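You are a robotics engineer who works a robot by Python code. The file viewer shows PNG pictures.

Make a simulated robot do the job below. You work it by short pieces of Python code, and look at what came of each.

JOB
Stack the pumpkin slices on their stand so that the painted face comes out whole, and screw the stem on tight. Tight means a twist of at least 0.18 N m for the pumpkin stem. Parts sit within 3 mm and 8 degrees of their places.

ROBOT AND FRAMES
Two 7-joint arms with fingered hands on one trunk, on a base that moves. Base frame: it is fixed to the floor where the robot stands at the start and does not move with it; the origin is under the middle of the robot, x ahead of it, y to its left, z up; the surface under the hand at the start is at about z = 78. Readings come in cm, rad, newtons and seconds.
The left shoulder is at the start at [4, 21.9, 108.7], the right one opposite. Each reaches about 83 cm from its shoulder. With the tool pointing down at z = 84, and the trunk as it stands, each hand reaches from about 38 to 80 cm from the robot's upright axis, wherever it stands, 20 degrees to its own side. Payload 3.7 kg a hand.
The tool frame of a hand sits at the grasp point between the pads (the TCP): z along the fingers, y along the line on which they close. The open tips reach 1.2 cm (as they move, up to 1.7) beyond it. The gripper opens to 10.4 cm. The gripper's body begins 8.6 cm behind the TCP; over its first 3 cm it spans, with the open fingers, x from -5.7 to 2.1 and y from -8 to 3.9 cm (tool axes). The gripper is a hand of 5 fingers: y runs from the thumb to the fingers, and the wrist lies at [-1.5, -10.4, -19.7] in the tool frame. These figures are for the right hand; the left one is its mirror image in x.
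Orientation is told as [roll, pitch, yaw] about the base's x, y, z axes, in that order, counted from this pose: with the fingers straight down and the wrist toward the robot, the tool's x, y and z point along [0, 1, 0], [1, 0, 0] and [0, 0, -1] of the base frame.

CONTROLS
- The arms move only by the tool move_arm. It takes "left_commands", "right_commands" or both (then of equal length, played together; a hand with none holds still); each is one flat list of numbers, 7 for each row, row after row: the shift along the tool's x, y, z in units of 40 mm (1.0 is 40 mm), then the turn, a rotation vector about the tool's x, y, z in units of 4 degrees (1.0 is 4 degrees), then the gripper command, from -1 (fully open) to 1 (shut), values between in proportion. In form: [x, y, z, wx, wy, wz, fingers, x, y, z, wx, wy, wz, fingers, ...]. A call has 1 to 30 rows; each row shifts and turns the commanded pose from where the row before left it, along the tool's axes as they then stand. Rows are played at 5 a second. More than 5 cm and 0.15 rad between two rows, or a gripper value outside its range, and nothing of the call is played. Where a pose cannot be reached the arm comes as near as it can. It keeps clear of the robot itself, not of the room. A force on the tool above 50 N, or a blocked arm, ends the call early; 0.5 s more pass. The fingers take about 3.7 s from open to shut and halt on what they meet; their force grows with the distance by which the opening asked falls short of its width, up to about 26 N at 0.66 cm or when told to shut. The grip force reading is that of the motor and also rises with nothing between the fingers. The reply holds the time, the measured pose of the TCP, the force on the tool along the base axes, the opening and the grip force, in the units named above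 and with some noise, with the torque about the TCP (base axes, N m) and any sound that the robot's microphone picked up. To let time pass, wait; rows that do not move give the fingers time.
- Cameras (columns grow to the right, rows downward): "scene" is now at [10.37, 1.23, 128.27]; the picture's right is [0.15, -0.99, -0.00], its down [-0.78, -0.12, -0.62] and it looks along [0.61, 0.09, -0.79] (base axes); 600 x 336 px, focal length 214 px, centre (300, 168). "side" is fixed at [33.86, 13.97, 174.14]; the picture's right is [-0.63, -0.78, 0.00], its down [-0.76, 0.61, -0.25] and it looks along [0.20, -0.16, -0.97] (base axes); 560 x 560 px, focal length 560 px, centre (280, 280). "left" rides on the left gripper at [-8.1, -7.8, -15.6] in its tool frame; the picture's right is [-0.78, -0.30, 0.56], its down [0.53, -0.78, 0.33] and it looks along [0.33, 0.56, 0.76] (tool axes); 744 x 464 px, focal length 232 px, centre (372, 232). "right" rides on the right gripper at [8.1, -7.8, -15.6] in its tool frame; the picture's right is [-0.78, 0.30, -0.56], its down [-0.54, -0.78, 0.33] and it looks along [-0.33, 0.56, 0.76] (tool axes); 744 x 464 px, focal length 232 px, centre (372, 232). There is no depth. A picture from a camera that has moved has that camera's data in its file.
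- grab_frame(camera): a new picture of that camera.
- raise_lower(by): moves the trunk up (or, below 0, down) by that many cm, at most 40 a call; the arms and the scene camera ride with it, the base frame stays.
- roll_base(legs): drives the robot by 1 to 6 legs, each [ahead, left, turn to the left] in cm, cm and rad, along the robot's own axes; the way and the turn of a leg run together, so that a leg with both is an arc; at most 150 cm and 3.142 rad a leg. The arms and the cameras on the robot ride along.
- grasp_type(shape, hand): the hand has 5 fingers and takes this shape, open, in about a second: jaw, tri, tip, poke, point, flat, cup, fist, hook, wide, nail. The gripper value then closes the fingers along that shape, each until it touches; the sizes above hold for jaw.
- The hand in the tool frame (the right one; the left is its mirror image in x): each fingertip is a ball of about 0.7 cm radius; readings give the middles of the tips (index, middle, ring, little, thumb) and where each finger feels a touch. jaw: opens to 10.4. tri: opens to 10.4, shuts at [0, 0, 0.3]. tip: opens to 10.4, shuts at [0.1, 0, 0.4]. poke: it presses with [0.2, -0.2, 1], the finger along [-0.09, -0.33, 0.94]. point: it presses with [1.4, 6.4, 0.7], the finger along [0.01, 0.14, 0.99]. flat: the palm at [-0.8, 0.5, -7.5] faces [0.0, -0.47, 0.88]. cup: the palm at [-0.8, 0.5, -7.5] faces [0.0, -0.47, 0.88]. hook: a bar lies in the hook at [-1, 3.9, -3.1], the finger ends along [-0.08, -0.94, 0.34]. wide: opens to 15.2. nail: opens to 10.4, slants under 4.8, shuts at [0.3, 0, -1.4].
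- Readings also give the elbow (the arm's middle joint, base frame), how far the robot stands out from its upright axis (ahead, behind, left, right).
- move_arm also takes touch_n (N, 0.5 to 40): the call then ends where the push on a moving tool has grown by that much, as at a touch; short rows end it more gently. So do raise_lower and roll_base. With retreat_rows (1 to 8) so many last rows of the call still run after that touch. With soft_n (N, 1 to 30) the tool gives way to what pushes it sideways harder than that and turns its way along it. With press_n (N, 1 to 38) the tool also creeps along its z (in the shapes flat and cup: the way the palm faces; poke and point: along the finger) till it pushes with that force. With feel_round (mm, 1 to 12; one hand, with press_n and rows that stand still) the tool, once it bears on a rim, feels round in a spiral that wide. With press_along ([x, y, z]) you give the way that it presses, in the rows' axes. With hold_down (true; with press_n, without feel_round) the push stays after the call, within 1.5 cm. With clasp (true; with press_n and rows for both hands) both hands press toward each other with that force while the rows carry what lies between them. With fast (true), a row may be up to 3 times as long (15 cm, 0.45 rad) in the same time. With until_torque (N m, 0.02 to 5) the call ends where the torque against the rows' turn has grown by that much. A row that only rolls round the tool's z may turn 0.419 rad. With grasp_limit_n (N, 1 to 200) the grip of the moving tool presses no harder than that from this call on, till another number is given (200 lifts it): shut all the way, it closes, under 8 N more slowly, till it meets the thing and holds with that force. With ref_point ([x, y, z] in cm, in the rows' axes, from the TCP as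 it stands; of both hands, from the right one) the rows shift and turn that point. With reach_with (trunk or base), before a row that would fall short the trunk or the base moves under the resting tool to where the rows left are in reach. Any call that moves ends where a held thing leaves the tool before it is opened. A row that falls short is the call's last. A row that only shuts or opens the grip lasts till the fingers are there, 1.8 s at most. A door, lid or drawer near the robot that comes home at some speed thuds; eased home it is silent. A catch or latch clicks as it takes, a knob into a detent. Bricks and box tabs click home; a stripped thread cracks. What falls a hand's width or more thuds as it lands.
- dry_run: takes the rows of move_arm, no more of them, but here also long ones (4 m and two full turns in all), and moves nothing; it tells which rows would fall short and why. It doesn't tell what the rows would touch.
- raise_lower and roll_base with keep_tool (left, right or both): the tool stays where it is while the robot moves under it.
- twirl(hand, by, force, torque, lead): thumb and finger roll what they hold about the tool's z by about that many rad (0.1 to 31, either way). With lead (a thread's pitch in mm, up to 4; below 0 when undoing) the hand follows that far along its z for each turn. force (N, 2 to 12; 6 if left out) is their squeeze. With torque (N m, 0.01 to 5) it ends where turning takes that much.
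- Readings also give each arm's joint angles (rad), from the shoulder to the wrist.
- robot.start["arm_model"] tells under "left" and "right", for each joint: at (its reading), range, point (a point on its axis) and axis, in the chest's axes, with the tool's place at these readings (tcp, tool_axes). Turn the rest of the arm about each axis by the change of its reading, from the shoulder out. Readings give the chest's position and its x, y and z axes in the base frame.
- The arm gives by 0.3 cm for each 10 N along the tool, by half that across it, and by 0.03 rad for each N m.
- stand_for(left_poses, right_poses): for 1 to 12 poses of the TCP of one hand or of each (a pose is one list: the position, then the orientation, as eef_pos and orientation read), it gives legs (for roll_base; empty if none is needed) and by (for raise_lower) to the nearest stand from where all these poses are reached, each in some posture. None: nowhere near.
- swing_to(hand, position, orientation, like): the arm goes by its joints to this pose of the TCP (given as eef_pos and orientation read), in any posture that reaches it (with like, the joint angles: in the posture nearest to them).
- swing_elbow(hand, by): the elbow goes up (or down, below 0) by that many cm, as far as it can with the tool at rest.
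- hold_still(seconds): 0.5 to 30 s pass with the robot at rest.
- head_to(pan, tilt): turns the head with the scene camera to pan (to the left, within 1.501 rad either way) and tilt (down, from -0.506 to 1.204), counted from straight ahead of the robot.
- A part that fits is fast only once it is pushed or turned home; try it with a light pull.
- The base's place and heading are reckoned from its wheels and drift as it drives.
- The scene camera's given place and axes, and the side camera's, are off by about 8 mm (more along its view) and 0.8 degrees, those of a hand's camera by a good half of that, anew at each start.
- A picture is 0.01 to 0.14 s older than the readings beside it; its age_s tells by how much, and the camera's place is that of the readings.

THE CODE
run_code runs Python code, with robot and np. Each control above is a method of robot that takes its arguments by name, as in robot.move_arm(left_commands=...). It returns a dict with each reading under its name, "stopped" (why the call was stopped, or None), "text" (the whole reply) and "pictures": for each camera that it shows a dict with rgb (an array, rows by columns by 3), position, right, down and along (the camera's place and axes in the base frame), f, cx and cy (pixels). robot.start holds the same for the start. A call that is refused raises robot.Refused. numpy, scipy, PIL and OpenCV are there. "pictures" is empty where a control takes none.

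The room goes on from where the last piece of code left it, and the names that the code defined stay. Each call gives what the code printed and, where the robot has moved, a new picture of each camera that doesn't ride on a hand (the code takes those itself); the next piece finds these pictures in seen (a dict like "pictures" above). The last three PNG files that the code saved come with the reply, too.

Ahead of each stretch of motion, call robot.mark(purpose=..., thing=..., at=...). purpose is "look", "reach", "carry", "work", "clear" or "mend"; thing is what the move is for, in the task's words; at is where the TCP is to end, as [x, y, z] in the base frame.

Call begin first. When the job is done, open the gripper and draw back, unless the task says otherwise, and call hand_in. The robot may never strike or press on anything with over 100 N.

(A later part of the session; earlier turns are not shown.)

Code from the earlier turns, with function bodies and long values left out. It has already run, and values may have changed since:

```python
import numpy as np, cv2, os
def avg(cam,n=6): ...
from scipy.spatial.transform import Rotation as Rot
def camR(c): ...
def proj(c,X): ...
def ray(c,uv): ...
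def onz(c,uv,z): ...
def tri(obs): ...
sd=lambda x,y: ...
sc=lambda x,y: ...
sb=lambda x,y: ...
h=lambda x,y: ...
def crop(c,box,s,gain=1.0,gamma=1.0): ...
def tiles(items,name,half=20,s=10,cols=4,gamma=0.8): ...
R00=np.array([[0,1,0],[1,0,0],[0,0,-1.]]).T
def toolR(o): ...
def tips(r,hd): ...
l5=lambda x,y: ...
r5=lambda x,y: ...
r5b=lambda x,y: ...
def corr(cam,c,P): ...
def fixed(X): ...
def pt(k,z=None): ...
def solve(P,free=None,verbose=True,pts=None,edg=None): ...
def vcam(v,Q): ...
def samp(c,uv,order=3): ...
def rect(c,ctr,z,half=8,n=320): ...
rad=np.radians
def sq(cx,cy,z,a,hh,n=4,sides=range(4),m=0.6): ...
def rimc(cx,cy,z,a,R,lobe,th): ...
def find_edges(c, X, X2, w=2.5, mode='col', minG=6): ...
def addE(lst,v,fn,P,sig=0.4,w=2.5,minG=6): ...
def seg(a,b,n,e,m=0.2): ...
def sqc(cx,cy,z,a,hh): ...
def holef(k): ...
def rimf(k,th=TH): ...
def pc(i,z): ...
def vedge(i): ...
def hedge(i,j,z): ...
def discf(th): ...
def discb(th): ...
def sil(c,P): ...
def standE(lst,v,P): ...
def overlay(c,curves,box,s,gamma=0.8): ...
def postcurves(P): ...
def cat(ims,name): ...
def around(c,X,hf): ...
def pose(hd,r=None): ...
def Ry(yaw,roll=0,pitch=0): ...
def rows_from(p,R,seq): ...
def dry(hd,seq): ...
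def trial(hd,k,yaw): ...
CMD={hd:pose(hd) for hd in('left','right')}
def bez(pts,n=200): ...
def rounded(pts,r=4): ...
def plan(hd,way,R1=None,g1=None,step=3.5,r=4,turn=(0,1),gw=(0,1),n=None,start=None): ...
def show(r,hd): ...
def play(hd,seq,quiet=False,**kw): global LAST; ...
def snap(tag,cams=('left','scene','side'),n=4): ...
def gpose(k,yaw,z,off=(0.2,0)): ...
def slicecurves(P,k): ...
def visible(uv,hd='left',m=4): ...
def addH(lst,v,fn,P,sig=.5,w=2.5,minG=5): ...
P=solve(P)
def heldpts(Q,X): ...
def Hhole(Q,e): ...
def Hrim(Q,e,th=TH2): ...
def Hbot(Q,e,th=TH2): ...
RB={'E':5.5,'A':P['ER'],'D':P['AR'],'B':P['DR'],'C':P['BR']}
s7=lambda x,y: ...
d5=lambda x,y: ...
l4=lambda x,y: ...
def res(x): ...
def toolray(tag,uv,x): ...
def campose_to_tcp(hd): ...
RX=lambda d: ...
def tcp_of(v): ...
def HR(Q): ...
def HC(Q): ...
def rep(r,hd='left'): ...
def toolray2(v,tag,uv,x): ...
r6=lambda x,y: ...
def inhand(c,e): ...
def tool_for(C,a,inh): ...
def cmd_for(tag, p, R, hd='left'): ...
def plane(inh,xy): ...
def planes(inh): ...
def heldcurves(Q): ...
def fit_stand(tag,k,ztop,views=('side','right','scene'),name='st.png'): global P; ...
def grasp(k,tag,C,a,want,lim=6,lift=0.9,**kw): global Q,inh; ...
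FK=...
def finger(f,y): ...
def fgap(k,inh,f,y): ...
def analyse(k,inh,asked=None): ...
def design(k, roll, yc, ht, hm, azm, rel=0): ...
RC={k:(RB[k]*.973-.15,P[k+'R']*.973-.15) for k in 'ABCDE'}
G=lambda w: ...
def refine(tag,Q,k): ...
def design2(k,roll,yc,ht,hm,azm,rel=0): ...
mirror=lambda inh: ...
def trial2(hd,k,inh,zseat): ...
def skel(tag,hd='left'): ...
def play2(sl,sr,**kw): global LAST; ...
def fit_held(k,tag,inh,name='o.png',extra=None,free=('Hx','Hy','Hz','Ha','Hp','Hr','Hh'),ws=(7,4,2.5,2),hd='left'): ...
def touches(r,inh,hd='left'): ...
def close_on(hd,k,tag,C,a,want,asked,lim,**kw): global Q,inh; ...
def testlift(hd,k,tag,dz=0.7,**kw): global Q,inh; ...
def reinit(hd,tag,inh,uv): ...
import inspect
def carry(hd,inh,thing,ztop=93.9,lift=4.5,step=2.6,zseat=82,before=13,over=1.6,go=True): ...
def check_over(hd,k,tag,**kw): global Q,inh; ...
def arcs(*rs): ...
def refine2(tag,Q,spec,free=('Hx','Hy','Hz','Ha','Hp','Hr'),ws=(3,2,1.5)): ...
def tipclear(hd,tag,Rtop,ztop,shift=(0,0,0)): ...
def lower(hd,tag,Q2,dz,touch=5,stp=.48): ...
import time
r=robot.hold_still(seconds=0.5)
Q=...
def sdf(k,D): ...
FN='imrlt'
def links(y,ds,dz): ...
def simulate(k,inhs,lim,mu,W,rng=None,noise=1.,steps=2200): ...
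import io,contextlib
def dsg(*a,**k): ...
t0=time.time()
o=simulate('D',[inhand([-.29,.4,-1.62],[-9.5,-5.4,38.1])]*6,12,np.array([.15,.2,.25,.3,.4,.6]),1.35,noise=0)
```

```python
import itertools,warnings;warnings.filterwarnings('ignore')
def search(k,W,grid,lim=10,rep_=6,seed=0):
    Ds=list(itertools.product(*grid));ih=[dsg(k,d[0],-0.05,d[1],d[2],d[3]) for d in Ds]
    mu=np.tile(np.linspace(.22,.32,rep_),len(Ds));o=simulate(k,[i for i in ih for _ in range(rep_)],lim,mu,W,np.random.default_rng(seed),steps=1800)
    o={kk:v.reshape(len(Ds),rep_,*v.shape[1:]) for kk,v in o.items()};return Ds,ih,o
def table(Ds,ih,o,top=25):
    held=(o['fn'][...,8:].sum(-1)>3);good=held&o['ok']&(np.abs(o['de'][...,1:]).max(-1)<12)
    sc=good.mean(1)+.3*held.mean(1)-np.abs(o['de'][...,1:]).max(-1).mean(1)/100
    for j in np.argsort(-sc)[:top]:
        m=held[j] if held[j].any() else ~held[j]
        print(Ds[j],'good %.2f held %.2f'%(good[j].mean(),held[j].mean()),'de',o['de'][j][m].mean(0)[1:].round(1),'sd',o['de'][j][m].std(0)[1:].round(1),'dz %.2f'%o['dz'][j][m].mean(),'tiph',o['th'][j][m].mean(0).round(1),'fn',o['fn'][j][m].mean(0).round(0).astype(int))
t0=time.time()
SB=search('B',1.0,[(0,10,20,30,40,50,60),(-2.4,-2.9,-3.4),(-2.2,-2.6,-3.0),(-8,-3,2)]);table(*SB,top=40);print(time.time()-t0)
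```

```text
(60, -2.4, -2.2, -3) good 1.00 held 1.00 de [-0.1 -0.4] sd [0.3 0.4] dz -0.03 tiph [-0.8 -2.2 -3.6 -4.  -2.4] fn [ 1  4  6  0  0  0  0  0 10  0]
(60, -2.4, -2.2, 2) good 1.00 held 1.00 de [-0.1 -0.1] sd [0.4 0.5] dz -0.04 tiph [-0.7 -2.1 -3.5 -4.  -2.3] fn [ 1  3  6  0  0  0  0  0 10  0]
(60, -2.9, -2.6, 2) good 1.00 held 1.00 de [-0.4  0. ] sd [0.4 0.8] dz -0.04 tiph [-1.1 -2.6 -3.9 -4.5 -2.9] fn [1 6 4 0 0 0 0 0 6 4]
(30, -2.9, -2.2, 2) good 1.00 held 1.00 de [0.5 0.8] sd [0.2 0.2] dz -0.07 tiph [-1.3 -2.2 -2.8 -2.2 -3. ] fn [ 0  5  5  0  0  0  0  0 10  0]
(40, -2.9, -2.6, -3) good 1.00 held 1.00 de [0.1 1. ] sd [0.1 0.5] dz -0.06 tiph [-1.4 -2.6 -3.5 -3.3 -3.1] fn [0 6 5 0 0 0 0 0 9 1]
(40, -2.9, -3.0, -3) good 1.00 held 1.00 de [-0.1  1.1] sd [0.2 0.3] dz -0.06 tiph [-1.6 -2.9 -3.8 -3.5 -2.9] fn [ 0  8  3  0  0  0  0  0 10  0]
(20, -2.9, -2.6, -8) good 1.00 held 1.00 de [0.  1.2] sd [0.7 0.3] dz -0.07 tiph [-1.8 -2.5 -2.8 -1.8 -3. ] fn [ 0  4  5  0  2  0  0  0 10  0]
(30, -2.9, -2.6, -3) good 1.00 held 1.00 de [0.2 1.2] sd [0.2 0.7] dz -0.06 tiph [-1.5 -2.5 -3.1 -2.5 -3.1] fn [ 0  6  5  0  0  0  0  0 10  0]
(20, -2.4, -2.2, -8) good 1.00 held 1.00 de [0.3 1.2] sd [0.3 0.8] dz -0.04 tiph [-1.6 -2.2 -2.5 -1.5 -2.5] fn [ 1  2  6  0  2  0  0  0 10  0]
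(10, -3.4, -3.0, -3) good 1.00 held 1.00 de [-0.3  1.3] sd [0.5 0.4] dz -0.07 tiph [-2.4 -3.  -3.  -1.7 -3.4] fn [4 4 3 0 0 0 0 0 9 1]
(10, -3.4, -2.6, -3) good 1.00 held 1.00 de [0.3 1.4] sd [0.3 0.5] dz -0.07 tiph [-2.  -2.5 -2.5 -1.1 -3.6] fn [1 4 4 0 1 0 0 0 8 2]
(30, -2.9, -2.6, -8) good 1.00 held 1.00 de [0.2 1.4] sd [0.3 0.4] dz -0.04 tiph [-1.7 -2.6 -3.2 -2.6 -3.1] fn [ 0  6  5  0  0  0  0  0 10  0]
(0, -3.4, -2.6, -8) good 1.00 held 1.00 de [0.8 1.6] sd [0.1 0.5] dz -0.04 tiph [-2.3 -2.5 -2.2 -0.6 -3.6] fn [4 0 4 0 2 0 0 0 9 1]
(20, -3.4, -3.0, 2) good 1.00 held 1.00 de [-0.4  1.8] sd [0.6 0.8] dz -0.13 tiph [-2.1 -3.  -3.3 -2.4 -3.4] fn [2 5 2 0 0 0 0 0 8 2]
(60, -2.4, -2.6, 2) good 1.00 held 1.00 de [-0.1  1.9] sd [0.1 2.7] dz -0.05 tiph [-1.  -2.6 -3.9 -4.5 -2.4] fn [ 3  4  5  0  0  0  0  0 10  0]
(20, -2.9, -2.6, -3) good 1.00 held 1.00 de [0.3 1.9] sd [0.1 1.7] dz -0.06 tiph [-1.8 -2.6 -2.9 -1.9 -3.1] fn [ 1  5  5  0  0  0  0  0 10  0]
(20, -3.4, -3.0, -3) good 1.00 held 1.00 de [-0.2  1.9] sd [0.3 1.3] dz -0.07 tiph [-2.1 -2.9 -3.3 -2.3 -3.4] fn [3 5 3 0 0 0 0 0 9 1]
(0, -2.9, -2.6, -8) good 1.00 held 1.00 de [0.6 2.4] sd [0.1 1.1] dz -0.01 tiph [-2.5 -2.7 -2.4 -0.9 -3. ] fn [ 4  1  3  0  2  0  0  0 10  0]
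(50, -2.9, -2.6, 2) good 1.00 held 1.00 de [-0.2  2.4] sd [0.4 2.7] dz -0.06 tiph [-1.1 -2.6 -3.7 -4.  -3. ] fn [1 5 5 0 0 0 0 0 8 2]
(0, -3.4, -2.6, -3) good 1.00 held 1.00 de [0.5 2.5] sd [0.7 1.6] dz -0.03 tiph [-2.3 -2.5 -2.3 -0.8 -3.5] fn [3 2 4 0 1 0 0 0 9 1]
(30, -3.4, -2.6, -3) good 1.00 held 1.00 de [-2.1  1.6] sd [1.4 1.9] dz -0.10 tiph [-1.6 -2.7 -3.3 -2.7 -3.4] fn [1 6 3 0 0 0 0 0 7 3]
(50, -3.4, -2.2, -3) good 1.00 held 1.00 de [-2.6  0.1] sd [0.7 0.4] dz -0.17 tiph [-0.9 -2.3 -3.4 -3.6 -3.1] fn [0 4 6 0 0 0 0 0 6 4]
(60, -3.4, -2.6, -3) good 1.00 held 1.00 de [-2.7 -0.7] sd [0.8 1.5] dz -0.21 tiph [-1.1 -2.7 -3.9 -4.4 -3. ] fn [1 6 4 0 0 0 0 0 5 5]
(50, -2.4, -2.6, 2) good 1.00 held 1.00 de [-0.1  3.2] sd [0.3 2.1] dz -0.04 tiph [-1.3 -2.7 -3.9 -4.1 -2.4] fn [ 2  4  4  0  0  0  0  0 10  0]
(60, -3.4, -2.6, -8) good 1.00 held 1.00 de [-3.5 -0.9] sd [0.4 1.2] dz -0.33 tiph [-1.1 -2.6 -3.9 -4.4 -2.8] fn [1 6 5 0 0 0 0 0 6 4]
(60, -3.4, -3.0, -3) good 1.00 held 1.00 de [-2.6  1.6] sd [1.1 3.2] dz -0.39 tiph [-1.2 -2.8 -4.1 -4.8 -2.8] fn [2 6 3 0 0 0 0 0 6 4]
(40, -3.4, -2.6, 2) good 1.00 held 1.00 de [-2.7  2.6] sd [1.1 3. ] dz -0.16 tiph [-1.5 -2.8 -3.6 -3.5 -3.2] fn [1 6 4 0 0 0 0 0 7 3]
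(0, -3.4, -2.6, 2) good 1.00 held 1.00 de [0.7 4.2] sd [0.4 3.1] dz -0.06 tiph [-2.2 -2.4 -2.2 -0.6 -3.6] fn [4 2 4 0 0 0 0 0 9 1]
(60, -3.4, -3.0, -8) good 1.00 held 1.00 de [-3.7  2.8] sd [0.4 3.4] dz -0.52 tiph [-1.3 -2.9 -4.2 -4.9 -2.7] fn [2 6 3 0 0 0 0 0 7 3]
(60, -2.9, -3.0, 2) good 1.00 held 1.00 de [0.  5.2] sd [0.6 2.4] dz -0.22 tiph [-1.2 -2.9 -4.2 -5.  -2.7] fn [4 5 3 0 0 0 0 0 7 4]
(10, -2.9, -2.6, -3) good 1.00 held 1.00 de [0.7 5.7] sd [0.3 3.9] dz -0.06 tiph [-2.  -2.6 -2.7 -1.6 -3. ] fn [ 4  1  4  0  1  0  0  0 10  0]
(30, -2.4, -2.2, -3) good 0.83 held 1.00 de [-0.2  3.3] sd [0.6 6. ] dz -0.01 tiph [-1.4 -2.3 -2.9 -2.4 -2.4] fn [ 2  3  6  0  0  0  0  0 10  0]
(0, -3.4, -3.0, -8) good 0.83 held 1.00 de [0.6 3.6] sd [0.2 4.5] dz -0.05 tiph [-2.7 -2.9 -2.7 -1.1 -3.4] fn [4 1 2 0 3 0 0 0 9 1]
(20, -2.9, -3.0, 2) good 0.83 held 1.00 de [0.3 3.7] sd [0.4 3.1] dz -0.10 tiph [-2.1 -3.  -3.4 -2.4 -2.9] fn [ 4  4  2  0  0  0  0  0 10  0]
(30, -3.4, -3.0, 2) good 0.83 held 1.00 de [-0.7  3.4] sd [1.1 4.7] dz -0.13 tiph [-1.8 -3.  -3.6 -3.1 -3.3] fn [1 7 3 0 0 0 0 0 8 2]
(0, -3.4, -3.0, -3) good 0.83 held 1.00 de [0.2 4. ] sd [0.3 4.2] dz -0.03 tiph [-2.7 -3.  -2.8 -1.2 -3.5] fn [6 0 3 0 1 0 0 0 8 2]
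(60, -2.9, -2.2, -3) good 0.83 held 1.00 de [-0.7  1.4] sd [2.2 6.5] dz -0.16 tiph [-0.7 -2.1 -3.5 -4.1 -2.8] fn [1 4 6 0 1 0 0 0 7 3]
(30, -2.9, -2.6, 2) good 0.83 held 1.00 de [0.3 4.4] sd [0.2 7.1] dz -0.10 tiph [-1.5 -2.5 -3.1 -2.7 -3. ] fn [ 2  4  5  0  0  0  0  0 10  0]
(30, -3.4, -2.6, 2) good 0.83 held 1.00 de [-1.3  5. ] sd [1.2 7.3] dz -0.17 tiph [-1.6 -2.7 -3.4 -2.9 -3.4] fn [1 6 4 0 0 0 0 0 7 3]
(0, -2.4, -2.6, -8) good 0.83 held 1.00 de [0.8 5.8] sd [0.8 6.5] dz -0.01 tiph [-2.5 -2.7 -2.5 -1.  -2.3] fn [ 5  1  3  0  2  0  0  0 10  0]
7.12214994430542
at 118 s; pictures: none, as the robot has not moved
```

```python
def search(k,W,grid,lim=10,rep_=24,seed=0,noise=1.6,yc=-0.1):
    Ds=list(itertools.product(*grid));ih=[dsg(k,d[0],yc,d[1],d[2],d[3]) for d in Ds]
    mu=np.tile(np.linspace(.21,.32,rep_),len(Ds));o=simulate(k,[i for i in ih for _ in range(rep_)],lim,mu,W,np.random.default_rng(seed),steps=1800,noise=noise)
    o={kk:v.reshape(len(Ds),rep_,*v.shape[1:]) for kk,v in o.items()};return Ds,ih,o
t0=time.time()
SB=search('B',1.0,[(15,22,30,38,48),(-2.6,-2.9,-3.2),(-2.2,-2.4,-2.6),(-9,-5,-1)]);table(*SB,top=18);print(time.time()-t0)
SC=search('C',0.5,[(5,15,22,30,40),(-2.4,-2.8,-3.2),(-2.2,-2.4,-2.7),(-10,-5,0)]);table(*SC,top=22);print(time.time()-t0)
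```

```text
(22, -3.2, -2.4, -9) good 0.96 held 0.96 de [0.1 1.5] sd [0.6 2.3] dz -0.06 tiph [-1.6 -2.3 -2.7 -1.9 -3.3] fn [0 4 5 0 1 0 0 0 9 1]
(22, -3.2, -2.4, -5) good 0.92 held 0.92 de [0.3 1.6] sd [0.8 1.9] dz -0.06 tiph [-1.5 -2.2 -2.6 -1.8 -3.3] fn [0 4 6 0 1 0 0 0 9 1]
(30, -3.2, -2.6, -1) good 0.92 held 0.92 de [-0.   1.7] sd [0.7 2.2] dz -0.07 tiph [-1.5 -2.5 -3.  -2.5 -3.3] fn [1 5 5 0 0 0 0 0 9 1]
(15, -2.9, -2.4, -9) good 0.88 held 0.92 de [0.4 3. ] sd [0.7 4.6] dz -0.02 tiph [-1.8 -2.4 -2.7 -1.6 -3.1] fn [ 2  2  4  0  2  0  0  0 10  0]
(22, -2.6, -2.4, -5) good 0.83 held 0.92 de [0.5 4.6] sd [ 1.2 11.5] dz -0.10 tiph [-1.5 -2.3 -2.7 -1.9 -2.8] fn [ 1  3  5  0  2  0  0  0 10  0]
(22, -3.2, -2.6, -5) good 0.83 held 0.88 de [0.1 3.3] sd [0.6 8.7] dz -0.07 tiph [-1.6 -2.5 -2.8 -2.1 -3.3] fn [1 4 5 0 1 0 0 0 9 1]
(22, -2.9, -2.4, -9) good 0.83 held 0.88 de [0.6 3.3] sd [1.2 9.9] dz -0.09 tiph [-1.6 -2.4 -2.8 -1.9 -3. ] fn [ 1  3  5  0  2  0  0  0 10  0]
(38, -2.9, -2.6, -1) good 0.83 held 0.88 de [-0.2  2.8] sd [0.8 5.4] dz -0.08 tiph [-1.5 -2.6 -3.5 -3.3 -3. ] fn [ 1  6  4  0  0  0  0  0 10  0]
(22, -3.2, -2.4, -1) good 0.83 held 0.83 de [0.4 2.6] sd [0.9 3.3] dz -0.08 tiph [-1.6 -2.3 -2.7 -1.9 -3.4] fn [1 4 5 0 1 0 0 0 9 1]
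(30, -3.2, -2.6, -5) good 0.79 held 0.88 de [-0.4  2.2] sd [1.2 2.8] dz -0.08 tiph [-1.5 -2.5 -3.2 -2.6 -3.3] fn [1 5 5 0 0 0 0 0 8 2]
(15, -3.2, -2.6, -5) good 0.79 held 0.88 de [0.2 3.2] sd [0.6 4.3] dz -0.05 tiph [-1.9 -2.5 -2.7 -1.7 -3.4] fn [1 4 5 0 1 0 0 0 9 1]
(38, -2.9, -2.4, -1) good 0.79 held 0.88 de [0.6 4.4] sd [1.3 9.6] dz -0.15 tiph [-1.  -2.2 -3.1 -3.  -3. ] fn [1 4 5 0 0 0 0 0 9 1]
(15, -2.6, -2.4, -9) good 0.79 held 0.83 de [0.4 3.3] sd [0.5 3.9] dz -0.01 tiph [-1.9 -2.5 -2.7 -1.6 -2.8] fn [ 3  1  4  0  2  0  0  0 10  0]
(15, -3.2, -2.6, -1) good 0.75 held 0.96 de [0.4 6.2] sd [0.4 8.5] dz -0.11 tiph [-1.8 -2.5 -2.8 -1.9 -3.3] fn [2 3 5 0 0 0 0 0 9 1]
(15, -3.2, -2.6, -9) good 0.79 held 0.79 de [0.3 1.1] sd [0.4 0.7] dz -0.05 tiph [-2.  -2.6 -2.7 -1.5 -3.4] fn [2 3 4 0 2 0 0 0 9 1]
(38, -3.2, -2.6, -9) good 0.79 held 0.79 de [-0.7  1. ] sd [1.2 1. ] dz -0.07 tiph [-1.4 -2.6 -3.4 -3.1 -3.1] fn [0 6 5 0 0 0 0 0 8 2]
(22, -3.2, -2.6, -9) good 0.79 held 0.79 de [0.1 1.5] sd [0.9 1.1] dz -0.06 tiph [-1.8 -2.5 -2.9 -2.  -3.4] fn [1 4 5 0 1 0 0 0 9 1]
(48, -3.2, -2.2, -5) good 0.79 held 0.83 de [-1.8  2.8] sd [1.8 8.8] dz -0.23 tiph [-0.9 -2.2 -3.3 -3.5 -3. ] fn [0 5 5 0 0 0 0 0 7 3]
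19.131582260131836
(5, -3.2, -2.4, -10) good 0.58 held 1.00 de [ 1.  16.4] sd [ 1.8 21. ] dz 0.03 tiph [-2.  -2.4 -2.7 -2.  -3.2] fn [3 0 5 0 2 0 0 0 9 1]
(5, -2.4, -2.2, -10) good 0.58 held 0.71 de [-1.3  8. ] sd [ 3.9 19.4] dz -0.02 tiph [-2.1 -2.3 -2.3 -1.1 -2.2] fn [ 3  0  4  0  2  0  0  0 10  0]
(5, -3.2, -2.2, -10) good 0.58 held 0.67 de [0.3 5.2] sd [ 1.4 14.5] dz 0.06 tiph [-2.3 -2.4 -2.4 -1.2 -3.4] fn [3 0 5 0 2 0 0 0 9 1]
(5, -2.8, -2.4, -10) good 0.46 held 1.00 de [-0.5 25.5] sd [ 3.3 25.7] dz 0.03 tiph [-2.  -2.7 -3.2 -2.7 -2.6] fn [ 4  1  4  1  1  0  0  0 10  0]
(5, -3.2, -2.7, -10) good 0.42 held 0.96 de [-0.  19.4] sd [ 5.1 18.7] dz 0.01 tiph [-2.3 -2.8 -3.2 -2.5 -3. ] fn [4 0 4 0 1 0 0 0 9 1]
(5, -2.4, -2.7, -10) good 0.46 held 0.67 de [-1.5 18.9] sd [ 4.2 25.3] dz 0.05 tiph [-2.4 -2.9 -3.2 -2.5 -2.1] fn [5 0 3 1 1 0 0 0 9 0]
(5, -2.8, -2.7, -10) good 0.33 held 0.92 de [-0.4 20.4] sd [ 3.5 20.4] dz 0.07 tiph [-2.3 -2.8 -3.2 -2.5 -2.5] fn [ 4  0  3  0  1  0  0  0 10  0]
(5, -2.8, -2.2, -10) good 0.38 held 0.71 de [-0.1 19.4] sd [ 2.  25.6] dz 0.00 tiph [-2.  -2.5 -2.8 -2.1 -2.8] fn [ 3  1  5  0  1  0  0  0 10  0]
(40, -3.2, -2.2, -5) good 0.38 held 0.75 de [-1.2 16.1] sd [ 2.5 10.4] dz -0.10 tiph [-1.1 -2.3 -3.5 -4.  -3. ] fn [2 1 8 0 0 0 0 0 7 4]
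(5, -3.2, -2.7, -5) good 0.38 held 0.96 de [-1.  31.5] sd [ 5.3 26.1] dz -0.26 tiph [-1.9 -2.8 -3.4 -3.2 -2.7] fn [4 1 4 1 1 0 0 0 9 1]
(5, -3.2, -2.4, -5) good 0.38 held 0.92 de [-1.1 30.6] sd [ 5.4 26.3] dz -0.24 tiph [-1.9 -2.6 -3.3 -3.  -2.8] fn [4 1 4 1 1 0 0 0 9 1]
(5, -3.2, -2.2, -5) good 0.33 held 0.71 de [-0.4 18.9] sd [ 4.4 21.4] dz -0.05 tiph [-1.9 -2.4 -2.7 -2.  -3.1] fn [4 0 5 0 1 0 0 0 9 1]
(40, -3.2, -2.4, -10) good 0.29 held 0.79 de [-1.  17.1] sd [ 1.9 10.9] dz 0.02 tiph [-1.2 -2.5 -3.7 -4.2 -2.9] fn [3 1 7 0 0 0 0 0 7 4]
(15, -3.2, -2.4, -10) good 0.33 held 0.96 de [-2.2 30.1] sd [ 5.3 21.9] dz -0.09 tiph [-1.6 -2.6 -3.5 -3.6 -2.7] fn [3 1 5 1 1 0 0 0 9 1]
(40, -3.2, -2.2, -10) good 0.33 held 0.75 de [-2.2 16.7] sd [ 2.5 11.3] dz 0.00 tiph [-1.2 -2.4 -3.7 -4.2 -2.9] fn [3 0 7 1 0 0 0 0 7 4]
(5, -2.8, -2.4, -5) good 0.33 held 0.96 de [-0.5 34.7] sd [ 4.2 28.4] dz -0.19 tiph [-1.8 -2.7 -3.4 -3.2 -2.5] fn [4 1 4 1 1 0 0 0 9 1]
(5, -3.2, -2.4, 0) good 0.33 held 1.00 de [-0.2 36.5] sd [ 1.9 28.1] dz -0.46 tiph [-1.7 -2.6 -3.3 -3.3 -2.9] fn [4 0 5 1 0 0 0 0 9 2]
(5, -2.4, -2.2, -5) good 0.33 held 0.71 de [-3.1 28. ] sd [ 6.4 28. ] dz -0.21 tiph [-1.8 -2.5 -3.  -2.6 -1.8] fn [5 0 4 0 1 0 0 0 9 0]
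(5, -2.4, -2.4, -5) good 0.29 held 0.92 de [-1.6 31.7] sd [ 6.4 27.3] dz -0.18 tiph [-1.8 -2.6 -3.2 -3.  -2. ] fn [4 1 3 1 1 0 0 0 9 0]
(22, -3.2, -2.4, -10) good 0.21 held 1.00 de [-3.  26.8] sd [ 8.1 15.2] dz -0.18 tiph [-1.4 -2.4 -3.5 -3.6 -2.5] fn [2 0 6 1 1 0 0 0 8 2]
(30, -3.2, -2.2, -10) good 0.29 held 0.71 de [ 1.3 19.9] sd [ 4.6 14.2] dz -0.18 tiph [-0.8 -1.8 -2.8 -3.2 -2.9] fn [1 0 7 0 3 0 0 0 8 3]
(5, -2.8, -2.7, 0) good 0.29 held 0.92 de [-0.4 34.6] sd [ 3.9 26. ] dz -0.39 tiph [-2.  -3.  -3.6 -3.5 -2.5] fn [6 0 3 1 0 0 0 0 9 1]
38.28885793685913
at 118 s; pictures: none, as the robot has not moved
```

```python
for rel in (-15,0,15,30):
    wL=dsg('B',23,-0.1,-3.1,-2.45,-6.5,rel=rel);print(rel,wL[0],trial2('right','B',wL,87.8))
o=simulate('B',[wL]*60,10,np.linspace(.21,.32,60),1.0,noise=1.3,steps=1800);print((o['fn'][:,8:].sum(1)>3).mean(),np.percentile(np.abs(o['de'][:,2]),[50,80,95]))
analyse('B',wL);print(np.degrees(Rot.from_matrix(R00@wL[1]).as_euler('zyx')))
```

```text
-15 [-0.14 -0.1  -2.69] every row is in reach
0 [-0.14 -0.1  -2.69] every row is in reach
15 [-0.14 -0.1  -2.69] every row is in reach
30 [-0.14 -0.1  -2.69] right hand would fall short: row 5, 6 (row 5: joint 7 at its end (1 is at the shoulder); short by 0.6 cm and 0.0 rad; another posture of the arm reach
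0.9333333333333333 [ 1.1   3.85 12.49]
  t: y=6.80 normal up -0 contact h -2.00 az -180.0 seg 21 tip h -3.09 
  i: y=6.02 normal up -34 contact h 0.00 az -9.8 seg 55 tip h -1.60 
  m: y=5.60 normal up 18 contact h -2.00 az -2.4 seg 8 tip h -2.48 
  r: y=5.34 normal up 8 contact h -2.00 az 15.4 seg 20 tip h -2.84 
  l: y=4.56 normal up -6 contact h -2.00 az 34.3 seg 5 tip h -2.09 
[30.    7.96 23.  ]
at 118 s; pictures: scene, side
```

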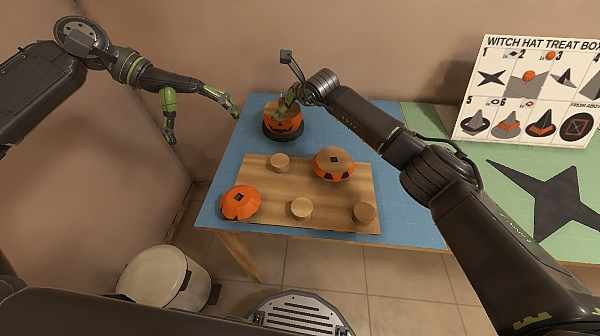

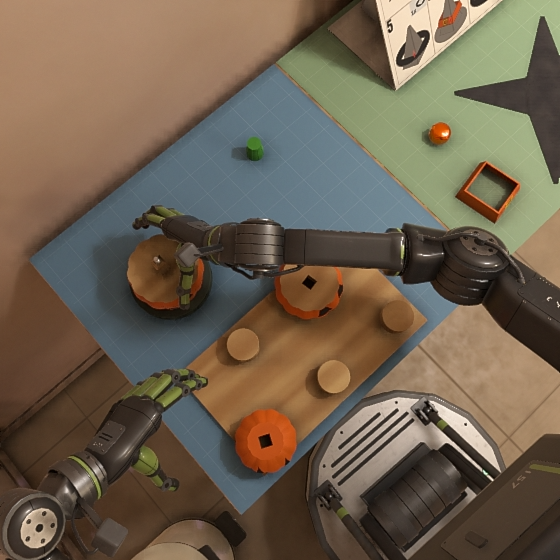

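```python
wL=dsg('B',23,-0.2,-3.1,-2.45,-6.5,rel=0);wantB=mirror(wL)
pB,RBt=tool_for([P['Bx'],P['By'],83.55],P['Ba'],wantB);print(pB)
p0=CMD['right'][0]
seq=plan('right',[p0+[0,-0.5,6],pB+[0,0,9.5],pB+[0,0,0.5]],RBt,g1=G(14.2),turn=(.15,.75),gw=(.3,.6),step=3.2,r=[3.5,4])
print(robot.dry_run(right_commands=rows_from(*CMD['right'],seq))['text'],len(seq))
robot.mark(purpose='reach',thing='fourth pumpkin slice',at=list(map(float,pB)))
r=play('right',seq,quiet=True);rep(r,'right')
snap('45',('right','side','scene'),3)
p,R=tcp_of('right45');inh=(R.T@(np.array([P['Bx'],P['By'],83.55])-p),R.T@Rot.from_euler('z',P['Ba']).as_matrix())
Q,inh=fit_held('B','45',inh,'o.png',ws=(7,4,2,1.5),hd='right');touches(r,inh,'right');print(wL[0],P['Bx'],P['By'])
```

```text
[49.15 -2.45 81.04]
every row is in reach
right fingertips at the last pose, as now bent (base frame): [[56.4, -0.5, 84.0], [56.9, -1.9, 83.3], [57.4, -3.5, 83.0], [57.2, -6.0, 84.0], [41.3, -4.7, 81.5]] 16
t 121.3 None tcp [49.03, -2.24, 81.6] F [0.5, -0.1, -0.2] Ftool [-0.3  0.4  0.2] Ttool [-0.01 -0.02 -0.01] gap 14.24 grip 0.0
  tips [[0.58, 7.84, -1.03], [-1.06, 7.81, -0.93], [-2.75, 7.92, -1.32], [-4.49, 7.51, -3.44], [-0.01, -7.96, -1.11]]
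  touch None
rms 0.558515548133775 58
Hx=49.008±0.045, Hy=-3.525±0.015, Hz=83.472±0.063, Ha=0.234±0.007, Hp=0.007±0.010, Hr=-0.006±0.007, Hh=0.912±0.010
tcp [48.98 -2.28 81.55] top centre in tool (as left) [ 0.35  0.03 -2.26] rel yaw,pitch,roll [-0.2  9.  23.6] world [13.4  0.4 -0.4] bottom [48.99 -3.54 81.47]
  i: tip r=7.95 h=0.47 az=-10
  m: tip r=7.92 h=-0.27 az=1
  r: tip r=8.28 h=-0.57 az=13
  l: tip r=8.61 h=0.60 az=30
  t: tip r=7.79 h=-2.16 az=-174
[-0.14 -0.2  -2.73] 48.81742599473993 -3.493215934494415
at 121 s; pictures: scene, side, o.png
```

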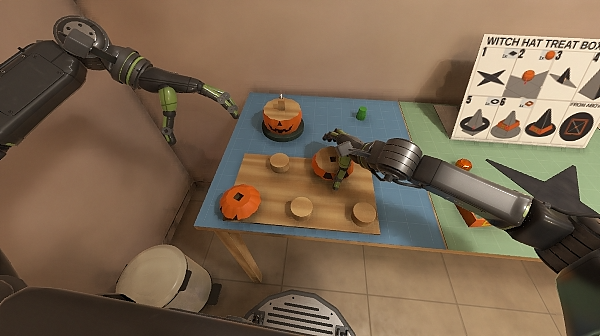

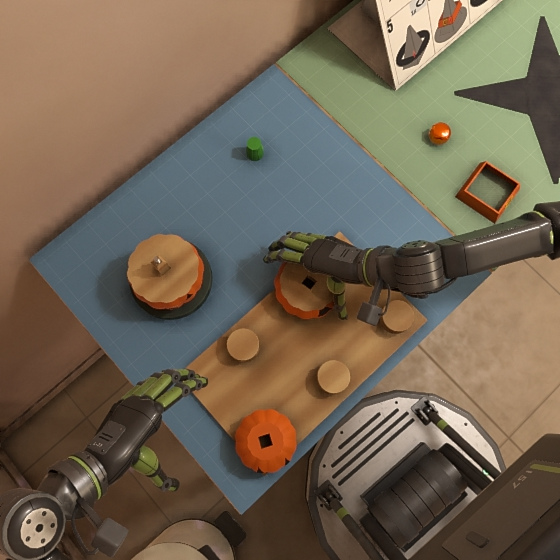

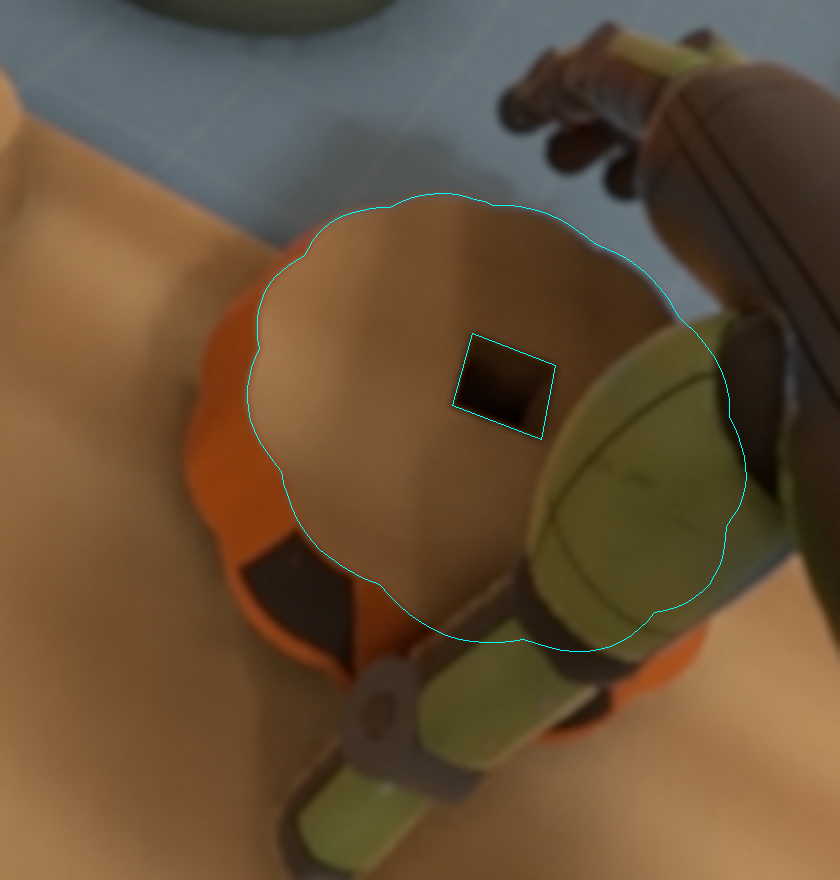

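```python
CB=np.array([48.95,-3.52,83.53]);aB=rad(13.5)
p,R=cmd_for('45',*tool_for(CB,aB,wantB),hd='right');print(p-CMD['right'][0])
r=play('right',plan('right',[p],R,g1=G(13.4),n=3),quiet=True);rep(r,'right')
snap('46',('right',),3);p,R=tcp_of('right46');inh=(R.T@(CB-p),R.T@Rot.from_euler('z',aB).as_matrix())
m=mirror(inh);print(m[0],wL[0],np.degrees(Rot.from_matrix(R00@m[1]).as_euler('zyx')))
o=simulate('B',[m]*60,9,np.linspace(.21,.32,60),1.0,noise=1.,steps=1800);sc=(o['fn'][:,8:].sum(1)>3).mean();print(sc,np.percentile(np.abs(o['de'][:,2]),[50,80,95]),np.median(o['th'],0),np.median(o['fn'],0))
if np.linalg.norm(m[0]-wL[0])<.25 and sc>.85:
    p,R=CMD['right'];r=play('right',[(p,R,G(9.4))]*4,quiet=True,grasp_limit_n=9);rep(r,'right')
    snap('47',('right',),3);Q,inh=fit_held('B','47',inh,'g.png',ws=(7,4,2,1.5),hd='right');touches(r,inh,'right')
```

```text
[ 0.31 -0.2  -0.53]
t 122.4 None tcp [49.48, -2.55, 81.18] F [-0.5, -0.4, -0.6] Ftool [-0.4 -0.7  0.4] Ttool [-0.01 -0.    0.02] gap 13.75 grip 1.8
  tips [[0.59, 7.46, -0.79], [-1.02, 7.61, -0.85], [-2.69, 7.32, -0.9], [-4.31, 6.79, -2.87], [-0.02, -7.19, -0.64]]
  touch None
[-0.13 -0.17 -2.71] [-0.14 -0.2  -2.73] [-0.15  8.19 22.7 ]
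0.9166666666666666 [0.89 1.21 8.75] [-1.54 -2.26 -2.66 -1.77 -3.29] [0.   3.55 4.76 0.   0.48 0.   0.   0.   8.89 0.  ]
t 123.9 None tcp [49.42, -2.52, 81.17] F [0.03, 0.06, 0.76] Ftool [ 0.3  0.2 -0.7] Ttool [ 0.09 -0.02  0.04] gap 11.15 grip 9.4
  tips [[0.62, 6.34, 0.04], [-1.01, 6.62, 0.07], [-2.82, 6.08, -0.07], [-4.28, 5.61, -1.84], [0.08, -6.06, 0.14]]
  touch [[0.48, 5.84, -0.19], [-1.17, 6.14, -0.02], [-2.61, 5.7, -0.71], None, [0.18, -5.32, -1.28]]
rms 1.2691610085069747 31
Hx=47.402±0.250, Hy=-4.156±0.173, Hz=85.654±0.526, Ha=0.287±0.011, Hp=0.207±0.015, Hr=0.260±0.050, Hh=1.548±0.180
tcp [49.23 -2.53 81.27] top centre in tool (as left) [-0.72 -1.5  -4.73] rel yaw,pitch,roll [-0.9 16.   5. ] world [16.5 11.8 14.9] bottom [46.99 -3.65 83.76]
  i: tip r=8.86 h=-2.42 az=-1 | touch r=8.31 h=-2.34 az=-0
  m: tip r=9.26 h=-2.50 az=9 | touch r=8.81 h=-2.56 az=11
  r: tip r=9.20 h=-2.67 az=21 | touch r=8.64 h=-2.15 az=21
  l: tip r=9.08 h=-1.23 az=32
  t: tip r=3.03 h=-5.98 az=177 | touch r=2.72 h=-4.40 az=176
at 124 s; pictures: scene, side, g.png
```

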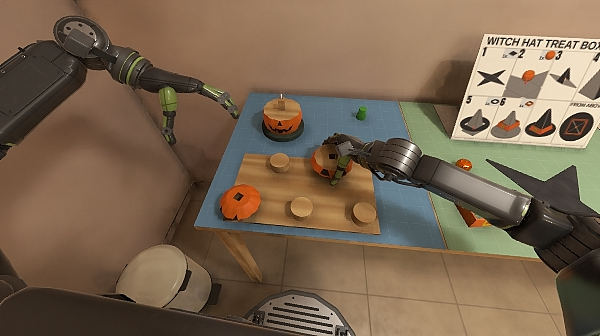

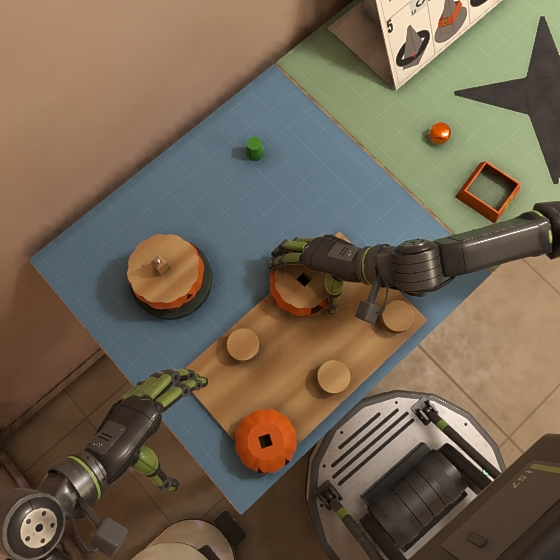

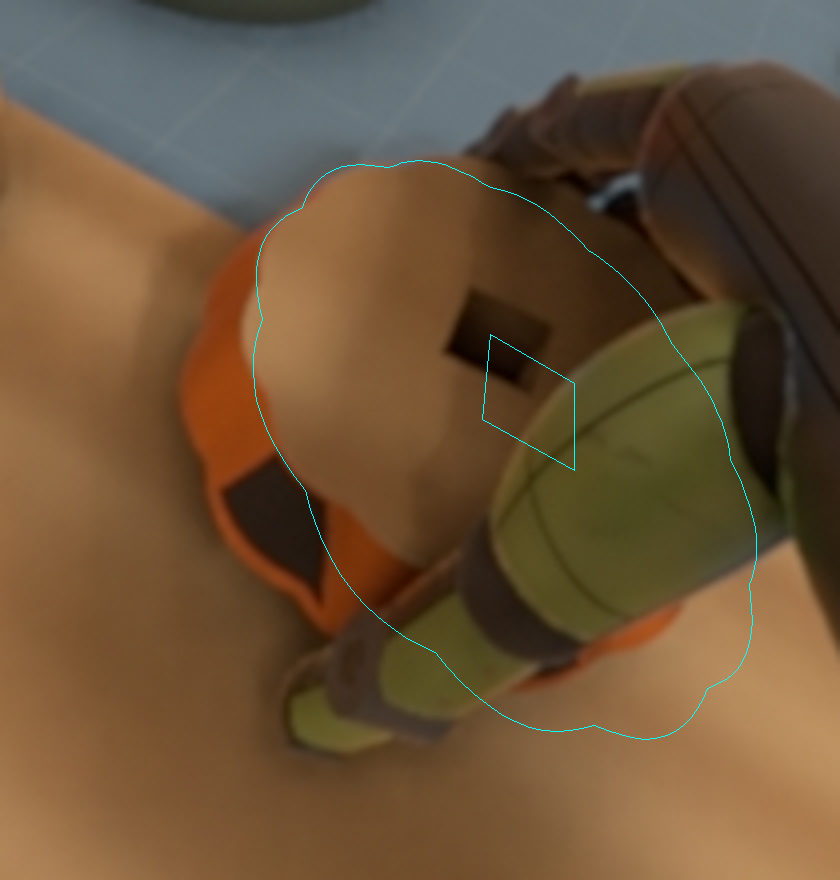

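```python
inh=reinit('right','47',wantB,(394.25,254.75));inh=(inh[0],inh[1]@Rot.from_euler('z',-4,degrees=True).as_matrix())
Q,inh=fit_held('B','47',inh,'g.png',ws=(7,5,4,2,1.5),hd='right',free=('Hx','Hy','Hz','Ha','Hp','Hr'));touches(r,inh,'right')
```

```text
rms 0.8098093859499219 66
Hx=49.796±0.036, Hy=-3.196±0.010, Hz=83.667±0.046, Ha=0.147±0.008, Hp=0.005±0.008, Hr=-0.010±0.007
tcp [49.23 -2.53 81.27] top centre in tool (as left) [-0.17  0.74 -2.43] rel yaw,pitch,roll [ 4.9  8.7 23.2] world [ 8.4  0.3 -0.6] bottom [49.79 -3.22 81.67]
  i: tip r=6.02 h=-1.23 az=-18 | touch r=5.46 h=-1.15 az=-17
  m: tip r=6.23 h=-1.85 az=-4 | touch r=5.76 h=-1.90 az=-2
  r: tip r=6.07 h=-2.51 az=13 | touch r=5.63 h=-1.90 az=15
  l: tip r=6.45 h=-1.54 az=32
  t: tip r=6.42 h=-3.40 az=-177 | touch r=5.85 h=-1.96 az=180
at 124 s; pictures: g.png
```

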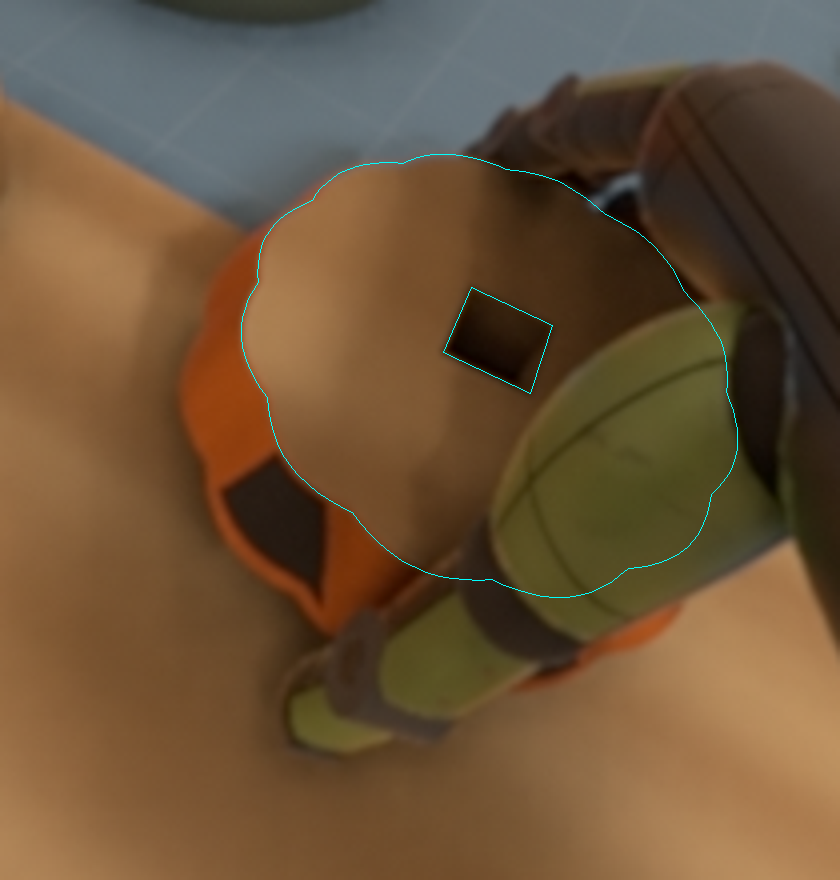

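```python
src=inspect.getsource(simulate)
src=src.replace("def simulate(","def simulate2(")
src=src.replace("off=np.array([0,0,.05,-.3,.05])+nz(N,5)*.08","off=np.array([0,.1,0,-.3,0.])+nz(N,5)*.08;off[:,4]+=rng.uniform(-.45,.15,N)*min(1,noise);ph=np.zeros(N,bool);lo=np.zeros((N,5));adapt=np.arange(N)%2==0;reach=rng.uniform(.4,.8,N)")
src=src.replace("y=u[:,None]+off;s=","y=u[:,None]+off;U=y.copy();s=")
src=src.replace("sp=kf*(y-u[:,None]-off)","sp=kf*(y-U)")
src=src.replace("        u=np.maximum(RC[k][0]-1.2,u-np.clip((lim-sp[:,4])*.002,-.004,.004))\n","""        new=~ph&(sp[:,4]>1.8+.004/mf);lo[new]=y[new]-reach[new,None];lo[new,4]=y[new,4]-lim[new]/kf;ph|=new
        tc=(fn[:,0::2]+fn[:,1::2])>.05;nt=np.maximum(1,tc[:,:4].sum(1));dU=np.clip(((lim/nt)[:,None]-sp)*.003,-.004,.004);dU[:,4]=.004
        U2=np.maximum(U-dU,np.where(tc&(np.arange(5)<4),lo-.5,lo));act=ph&(adapt|(it<steps*.45))
        U=np.where(act[:,None],U2,np.where(ph[:,None],U,U-.004))
""")
exec(src)
def search(k,W,grid,lim=10,rep_=24,seed=0,noise=1.3,yc=0.3,sim=None):
    Ds=list(itertools.product(*grid));ih=[dsg(k,d[0],yc,d[1],d[2],d[3]) for d in Ds]
    mu=np.tile(np.linspace(.22,.32,rep_),len(Ds));o=(sim or simulate2)(k,[i for i in ih for _ in range(rep_)],lim,mu,W,np.random.default_rng(seed),steps=1800,noise=noise)
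    o={kk:v.reshape(len(Ds),rep_,*v.shape[1:]) for kk,v in o.items()};return Ds,ih,o
def summ(o):
    held=(o['fn'][:,8:].sum(1)>3);print('held',held.mean(),'roll',np.percentile(np.abs(o['de'][:,2]),[25,50,80,95]),'X',np.median(o['X'][held],0),'th',np.median(o['th'][held],0),'fn',np.median(o['fn'][held],0),'y',np.median(o['y'][held],0))
summ(simulate2('D',[inhand([-.29,.6,-1.62],[-9.5,-5.4,38.1])]*40,12,np.linspace(.22,.32,40),1.35,steps=1800))
summ(simulate2('B',[m]*40,9,np.linspace(.22,.32,40),1.,steps=1800))
t0=time.time()
SB=search('B',1.0,[(-5,5,15,25,35,48,60),(-2.5,-2.9,-3.3),(-2.3,-2.6,-3.0),(-10,-5,0)],rep_=16);table(*SB,top=30);print(time.time()-t0)
```

```text
held 0.8 roll [0.17 0.23 0.89 6.5 ] X [-0.34 -0.18 -1.41] th [-1.44 -2.69 -3.5  -3.01 -0.69] fn [ 0.    4.65  4.86  0.    0.    3.83  0.    0.   11.43  0.  ] y [6.58 6.19 5.85 5.51 6.43]
held 0.925 roll [ 0.29  0.37  0.74 42.41] X [-0.16  0.38 -2.54] th [-1.49 -2.13 -2.67 -1.88 -3.28] fn [0.   2.77 3.09 0.   3.1  0.   0.   0.   8.65 0.  ] y [6.05 6.14 5.82 5.19 6.14]
(35, -3.3, -2.6, 0) good 1.00 held 1.00 de [-0.   0.3] sd [0.3 0.2] dz -0.06 tiph [-1.5 -2.7 -3.4 -3.  -3.3] fn [0 4 5 0 0 1 0 0 8 1]
(-5, -2.9, -2.3, -10) good 1.00 held 1.00 de [0.4 0.1] sd [0.5 0.2] dz -0.03 tiph [-2.5 -2.4 -2.  -0.2 -2.9] fn [ 3  0  4  0  3  0  0  0 10  0]
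(35, -3.3, -2.6, -10) good 1.00 held 1.00 de [-0.4  0.1] sd [0.5 0.4] dz -0.06 tiph [-1.5 -2.6 -3.4 -3.  -3.2] fn [0 3 3 0 1 2 0 1 8 2]
(15, -3.3, -2.6, -10) good 1.00 held 1.00 de [-0.2  0.2] sd [0.6 0.3] dz -0.07 tiph [-2.1 -2.7 -2.9 -1.7 -3.3] fn [2 1 3 0 3 0 1 0 9 1]
(-5, -2.9, -2.6, -10) good 1.00 held 1.00 de [0.6 0.6] sd [0.7 0.5] dz -0.02 tiph [-2.8 -2.9 -2.4 -0.6 -2.9] fn [ 3  0  4  0  3  0  0  0 10  0]
(25, -3.3, -2.6, -5) good 1.00 held 1.00 de [-0.   0.7] sd [0.7 0.7] dz -0.07 tiph [-1.7 -2.7 -3.2 -2.3 -3.2] fn [0 4 4 0 2 1 0 0 9 1]
(-5, -2.9, -2.6, -5) good 1.00 held 1.00 de [0.6 0.6] sd [0.5 0.4] dz -0.03 tiph [-2.6 -2.8 -2.3 -0.5 -2.9] fn [ 3  0  4  0  3  0  0  0 10  0]
(60, -2.9, -3.0, 0) good 1.00 held 1.00 de [1.  0.8] sd [1.4 1.2] dz -0.24 tiph [-1.2 -2.8 -4.1 -4.7 -2.8] fn [1 5 3 1 0 0 0 0 7 2]
(25, -2.5, -3.0, -5) good 1.00 held 1.00 de [0.9 1.9] sd [0.7 2.6] dz -0.04 tiph [-2.2 -3.2 -3.7 -2.9 -2.5] fn [ 3  1  3  1  0  3  1  0 10  0]
(-5, -2.9, -2.6, 0) good 1.00 held 1.00 de [1.1 2.4] sd [1.3 3.2] dz -0.04 tiph [-2.6 -2.8 -2.3 -0.6 -3. ] fn [ 3  0  3  0  3  0  0  0 10  0]
(-5, -3.3, -2.6, 0) good 0.94 held 1.00 de [0.8 1.6] sd [1.  3.2] dz -0.05 tiph [-2.5 -2.7 -2.3 -0.6 -3.4] fn [3 1 4 0 3 0 0 0 9 1]
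(5, -3.3, -2.3, 0) good 0.94 held 1.00 de [0.3 1.6] sd [0.6 3.3] dz -0.05 tiph [-2.1 -2.4 -2.4 -0.9 -3.4] fn [2 1 4 0 3 0 0 0 9 0]
(35, -2.9, -2.6, 0) good 0.94 held 1.00 de [0.1 1.7] sd [0.6 6.1] dz -0.08 tiph [-1.5 -2.7 -3.5 -3.  -3. ] fn [ 0  4  5  0  0  1  0  0 10  0]
(5, -3.3, -2.6, 0) good 0.94 held 1.00 de [0.1 2.1] sd [0.5 4.7] dz -0.05 tiph [-2.3 -2.7 -2.6 -1.2 -3.3] fn [3 1 4 0 3 0 0 0 9 0]
(25, -3.3, -3.0, -5) good 0.94 held 1.00 de [0.5 1.7] sd [1.1 3.6] dz -0.15 tiph [-2.  -3.  -3.5 -2.7 -3.2] fn [1 3 4 0 0 2 0 0 9 1]
(5, -3.3, -2.3, -10) good 0.94 held 0.94 de [0.1 0.4] sd [0.5 0.4] dz -0.05 tiph [-2.1 -2.4 -2.2 -0.9 -3.3] fn [2 1 4 0 3 0 0 0 9 0]
(25, -3.3, -2.6, -10) good 0.94 held 0.94 de [-0.1  0.5] sd [0.6 0.4] dz -0.06 tiph [-1.8 -2.7 -3.2 -2.4 -3.3] fn [0 3 3 0 3 0 1 0 9 1]
(25, -2.9, -2.3, -10) good 0.94 held 0.94 de [0.  0.4] sd [0.3 0.2] dz -0.04 tiph [-1.6 -2.3 -2.9 -2.1 -2.9] fn [ 1  2  3  0  3  0  1  0 10  0]
(15, -3.3, -3.0, -5) good 0.94 held 0.94 de [0.1 0.4] sd [0.5 0.3] dz -0.06 tiph [-2.4 -3.1 -3.3 -2.  -3.2] fn [2 2 3 0 2 1 1 0 9 0]
(5, -2.9, -2.3, -5) good 0.94 held 0.94 de [0.5 0.7] sd [0.5 0.4] dz -0.03 tiph [-2.1 -2.4 -2.3 -0.8 -2.9] fn [ 3  0  4  0  3  0  0  0 10  0]
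(5, -3.3, -2.6, -5) good 0.94 held 0.94 de [0.2 0.6] sd [0.6 0.3] dz -0.05 tiph [-2.3 -2.7 -2.6 -1.1 -3.3] fn [ 2  1  3  0  3  0  0  0 10  0]
(5, -2.9, -2.6, -5) good 0.94 held 0.94 de [0.4 0.7] sd [0.6 0.4] dz -0.03 tiph [-2.4 -2.8 -2.6 -1.1 -2.9] fn [ 3  0  4  0  3  0  0  0 10  0]
(15, -2.9, -3.0, -5) good 0.94 held 0.94 de [0.7 1.4] sd [0.7 1.8] dz -0.03 tiph [-2.4 -3.2 -3.4 -2.2 -3. ] fn [ 2  1  3  0  2  1  1  0 10  0]
(5, -2.9, -2.6, 0) good 0.94 held 1.00 de [0.7 3.7] sd [0.9 6.5] dz -0.07 tiph [-2.3 -2.8 -2.7 -1.3 -2.9] fn [ 3  1  3  0  3  0  0  0 10  0]
(15, -3.3, -2.6, -5) good 0.94 held 0.94 de [0.1 0.6] sd [0.5 0.6] dz -0.04 tiph [-2.1 -2.8 -3.  -1.8 -3.3] fn [1 2 4 0 3 0 0 0 9 1]
(15, -2.9, -2.6, -5) good 0.94 held 0.94 de [0.2 1.7] sd [0.5 2.4] dz -0.05 tiph [-2.  -2.7 -2.9 -1.7 -2.8] fn [ 2  2  3  0  3  0  0  0 10  0]
(5, -3.3, -2.6, -10) good 0.94 held 0.94 de [0.4 0.9] sd [0.5 2. ] dz -0.03 tiph [-2.4 -2.8 -2.6 -1.2 -3.3] fn [3 0 3 0 3 0 1 0 9 0]
(25, -2.9, -2.6, -5) good 0.94 held 0.94 de [0.1 1.3] sd [0.4 1.7] dz -0.04 tiph [-1.8 -2.8 -3.3 -2.5 -2.9] fn [ 2  1  4  0  2  1  0  0 10  0]
(15, -2.9, -2.6, -10) good 0.94 held 0.94 de [0.3 1.2] sd [0.6 2.9] dz -0.04 tiph [-2.1 -2.7 -2.8 -1.7 -2.8] fn [ 2  1  3  0  3  0  1  0 10  0]
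(15, -2.9, -2.3, -5) good 0.94 held 1.00 de [0.5 4.6] sd [ 1.7 13. ] dz -0.12 tiph [-1.7 -2.3 -2.7 -1.6 -2.9] fn [ 2  1  3  0  3  0  0  0 10  0]
18.113531589508057
at 124 s; pictures: none, as the robot has not moved
```

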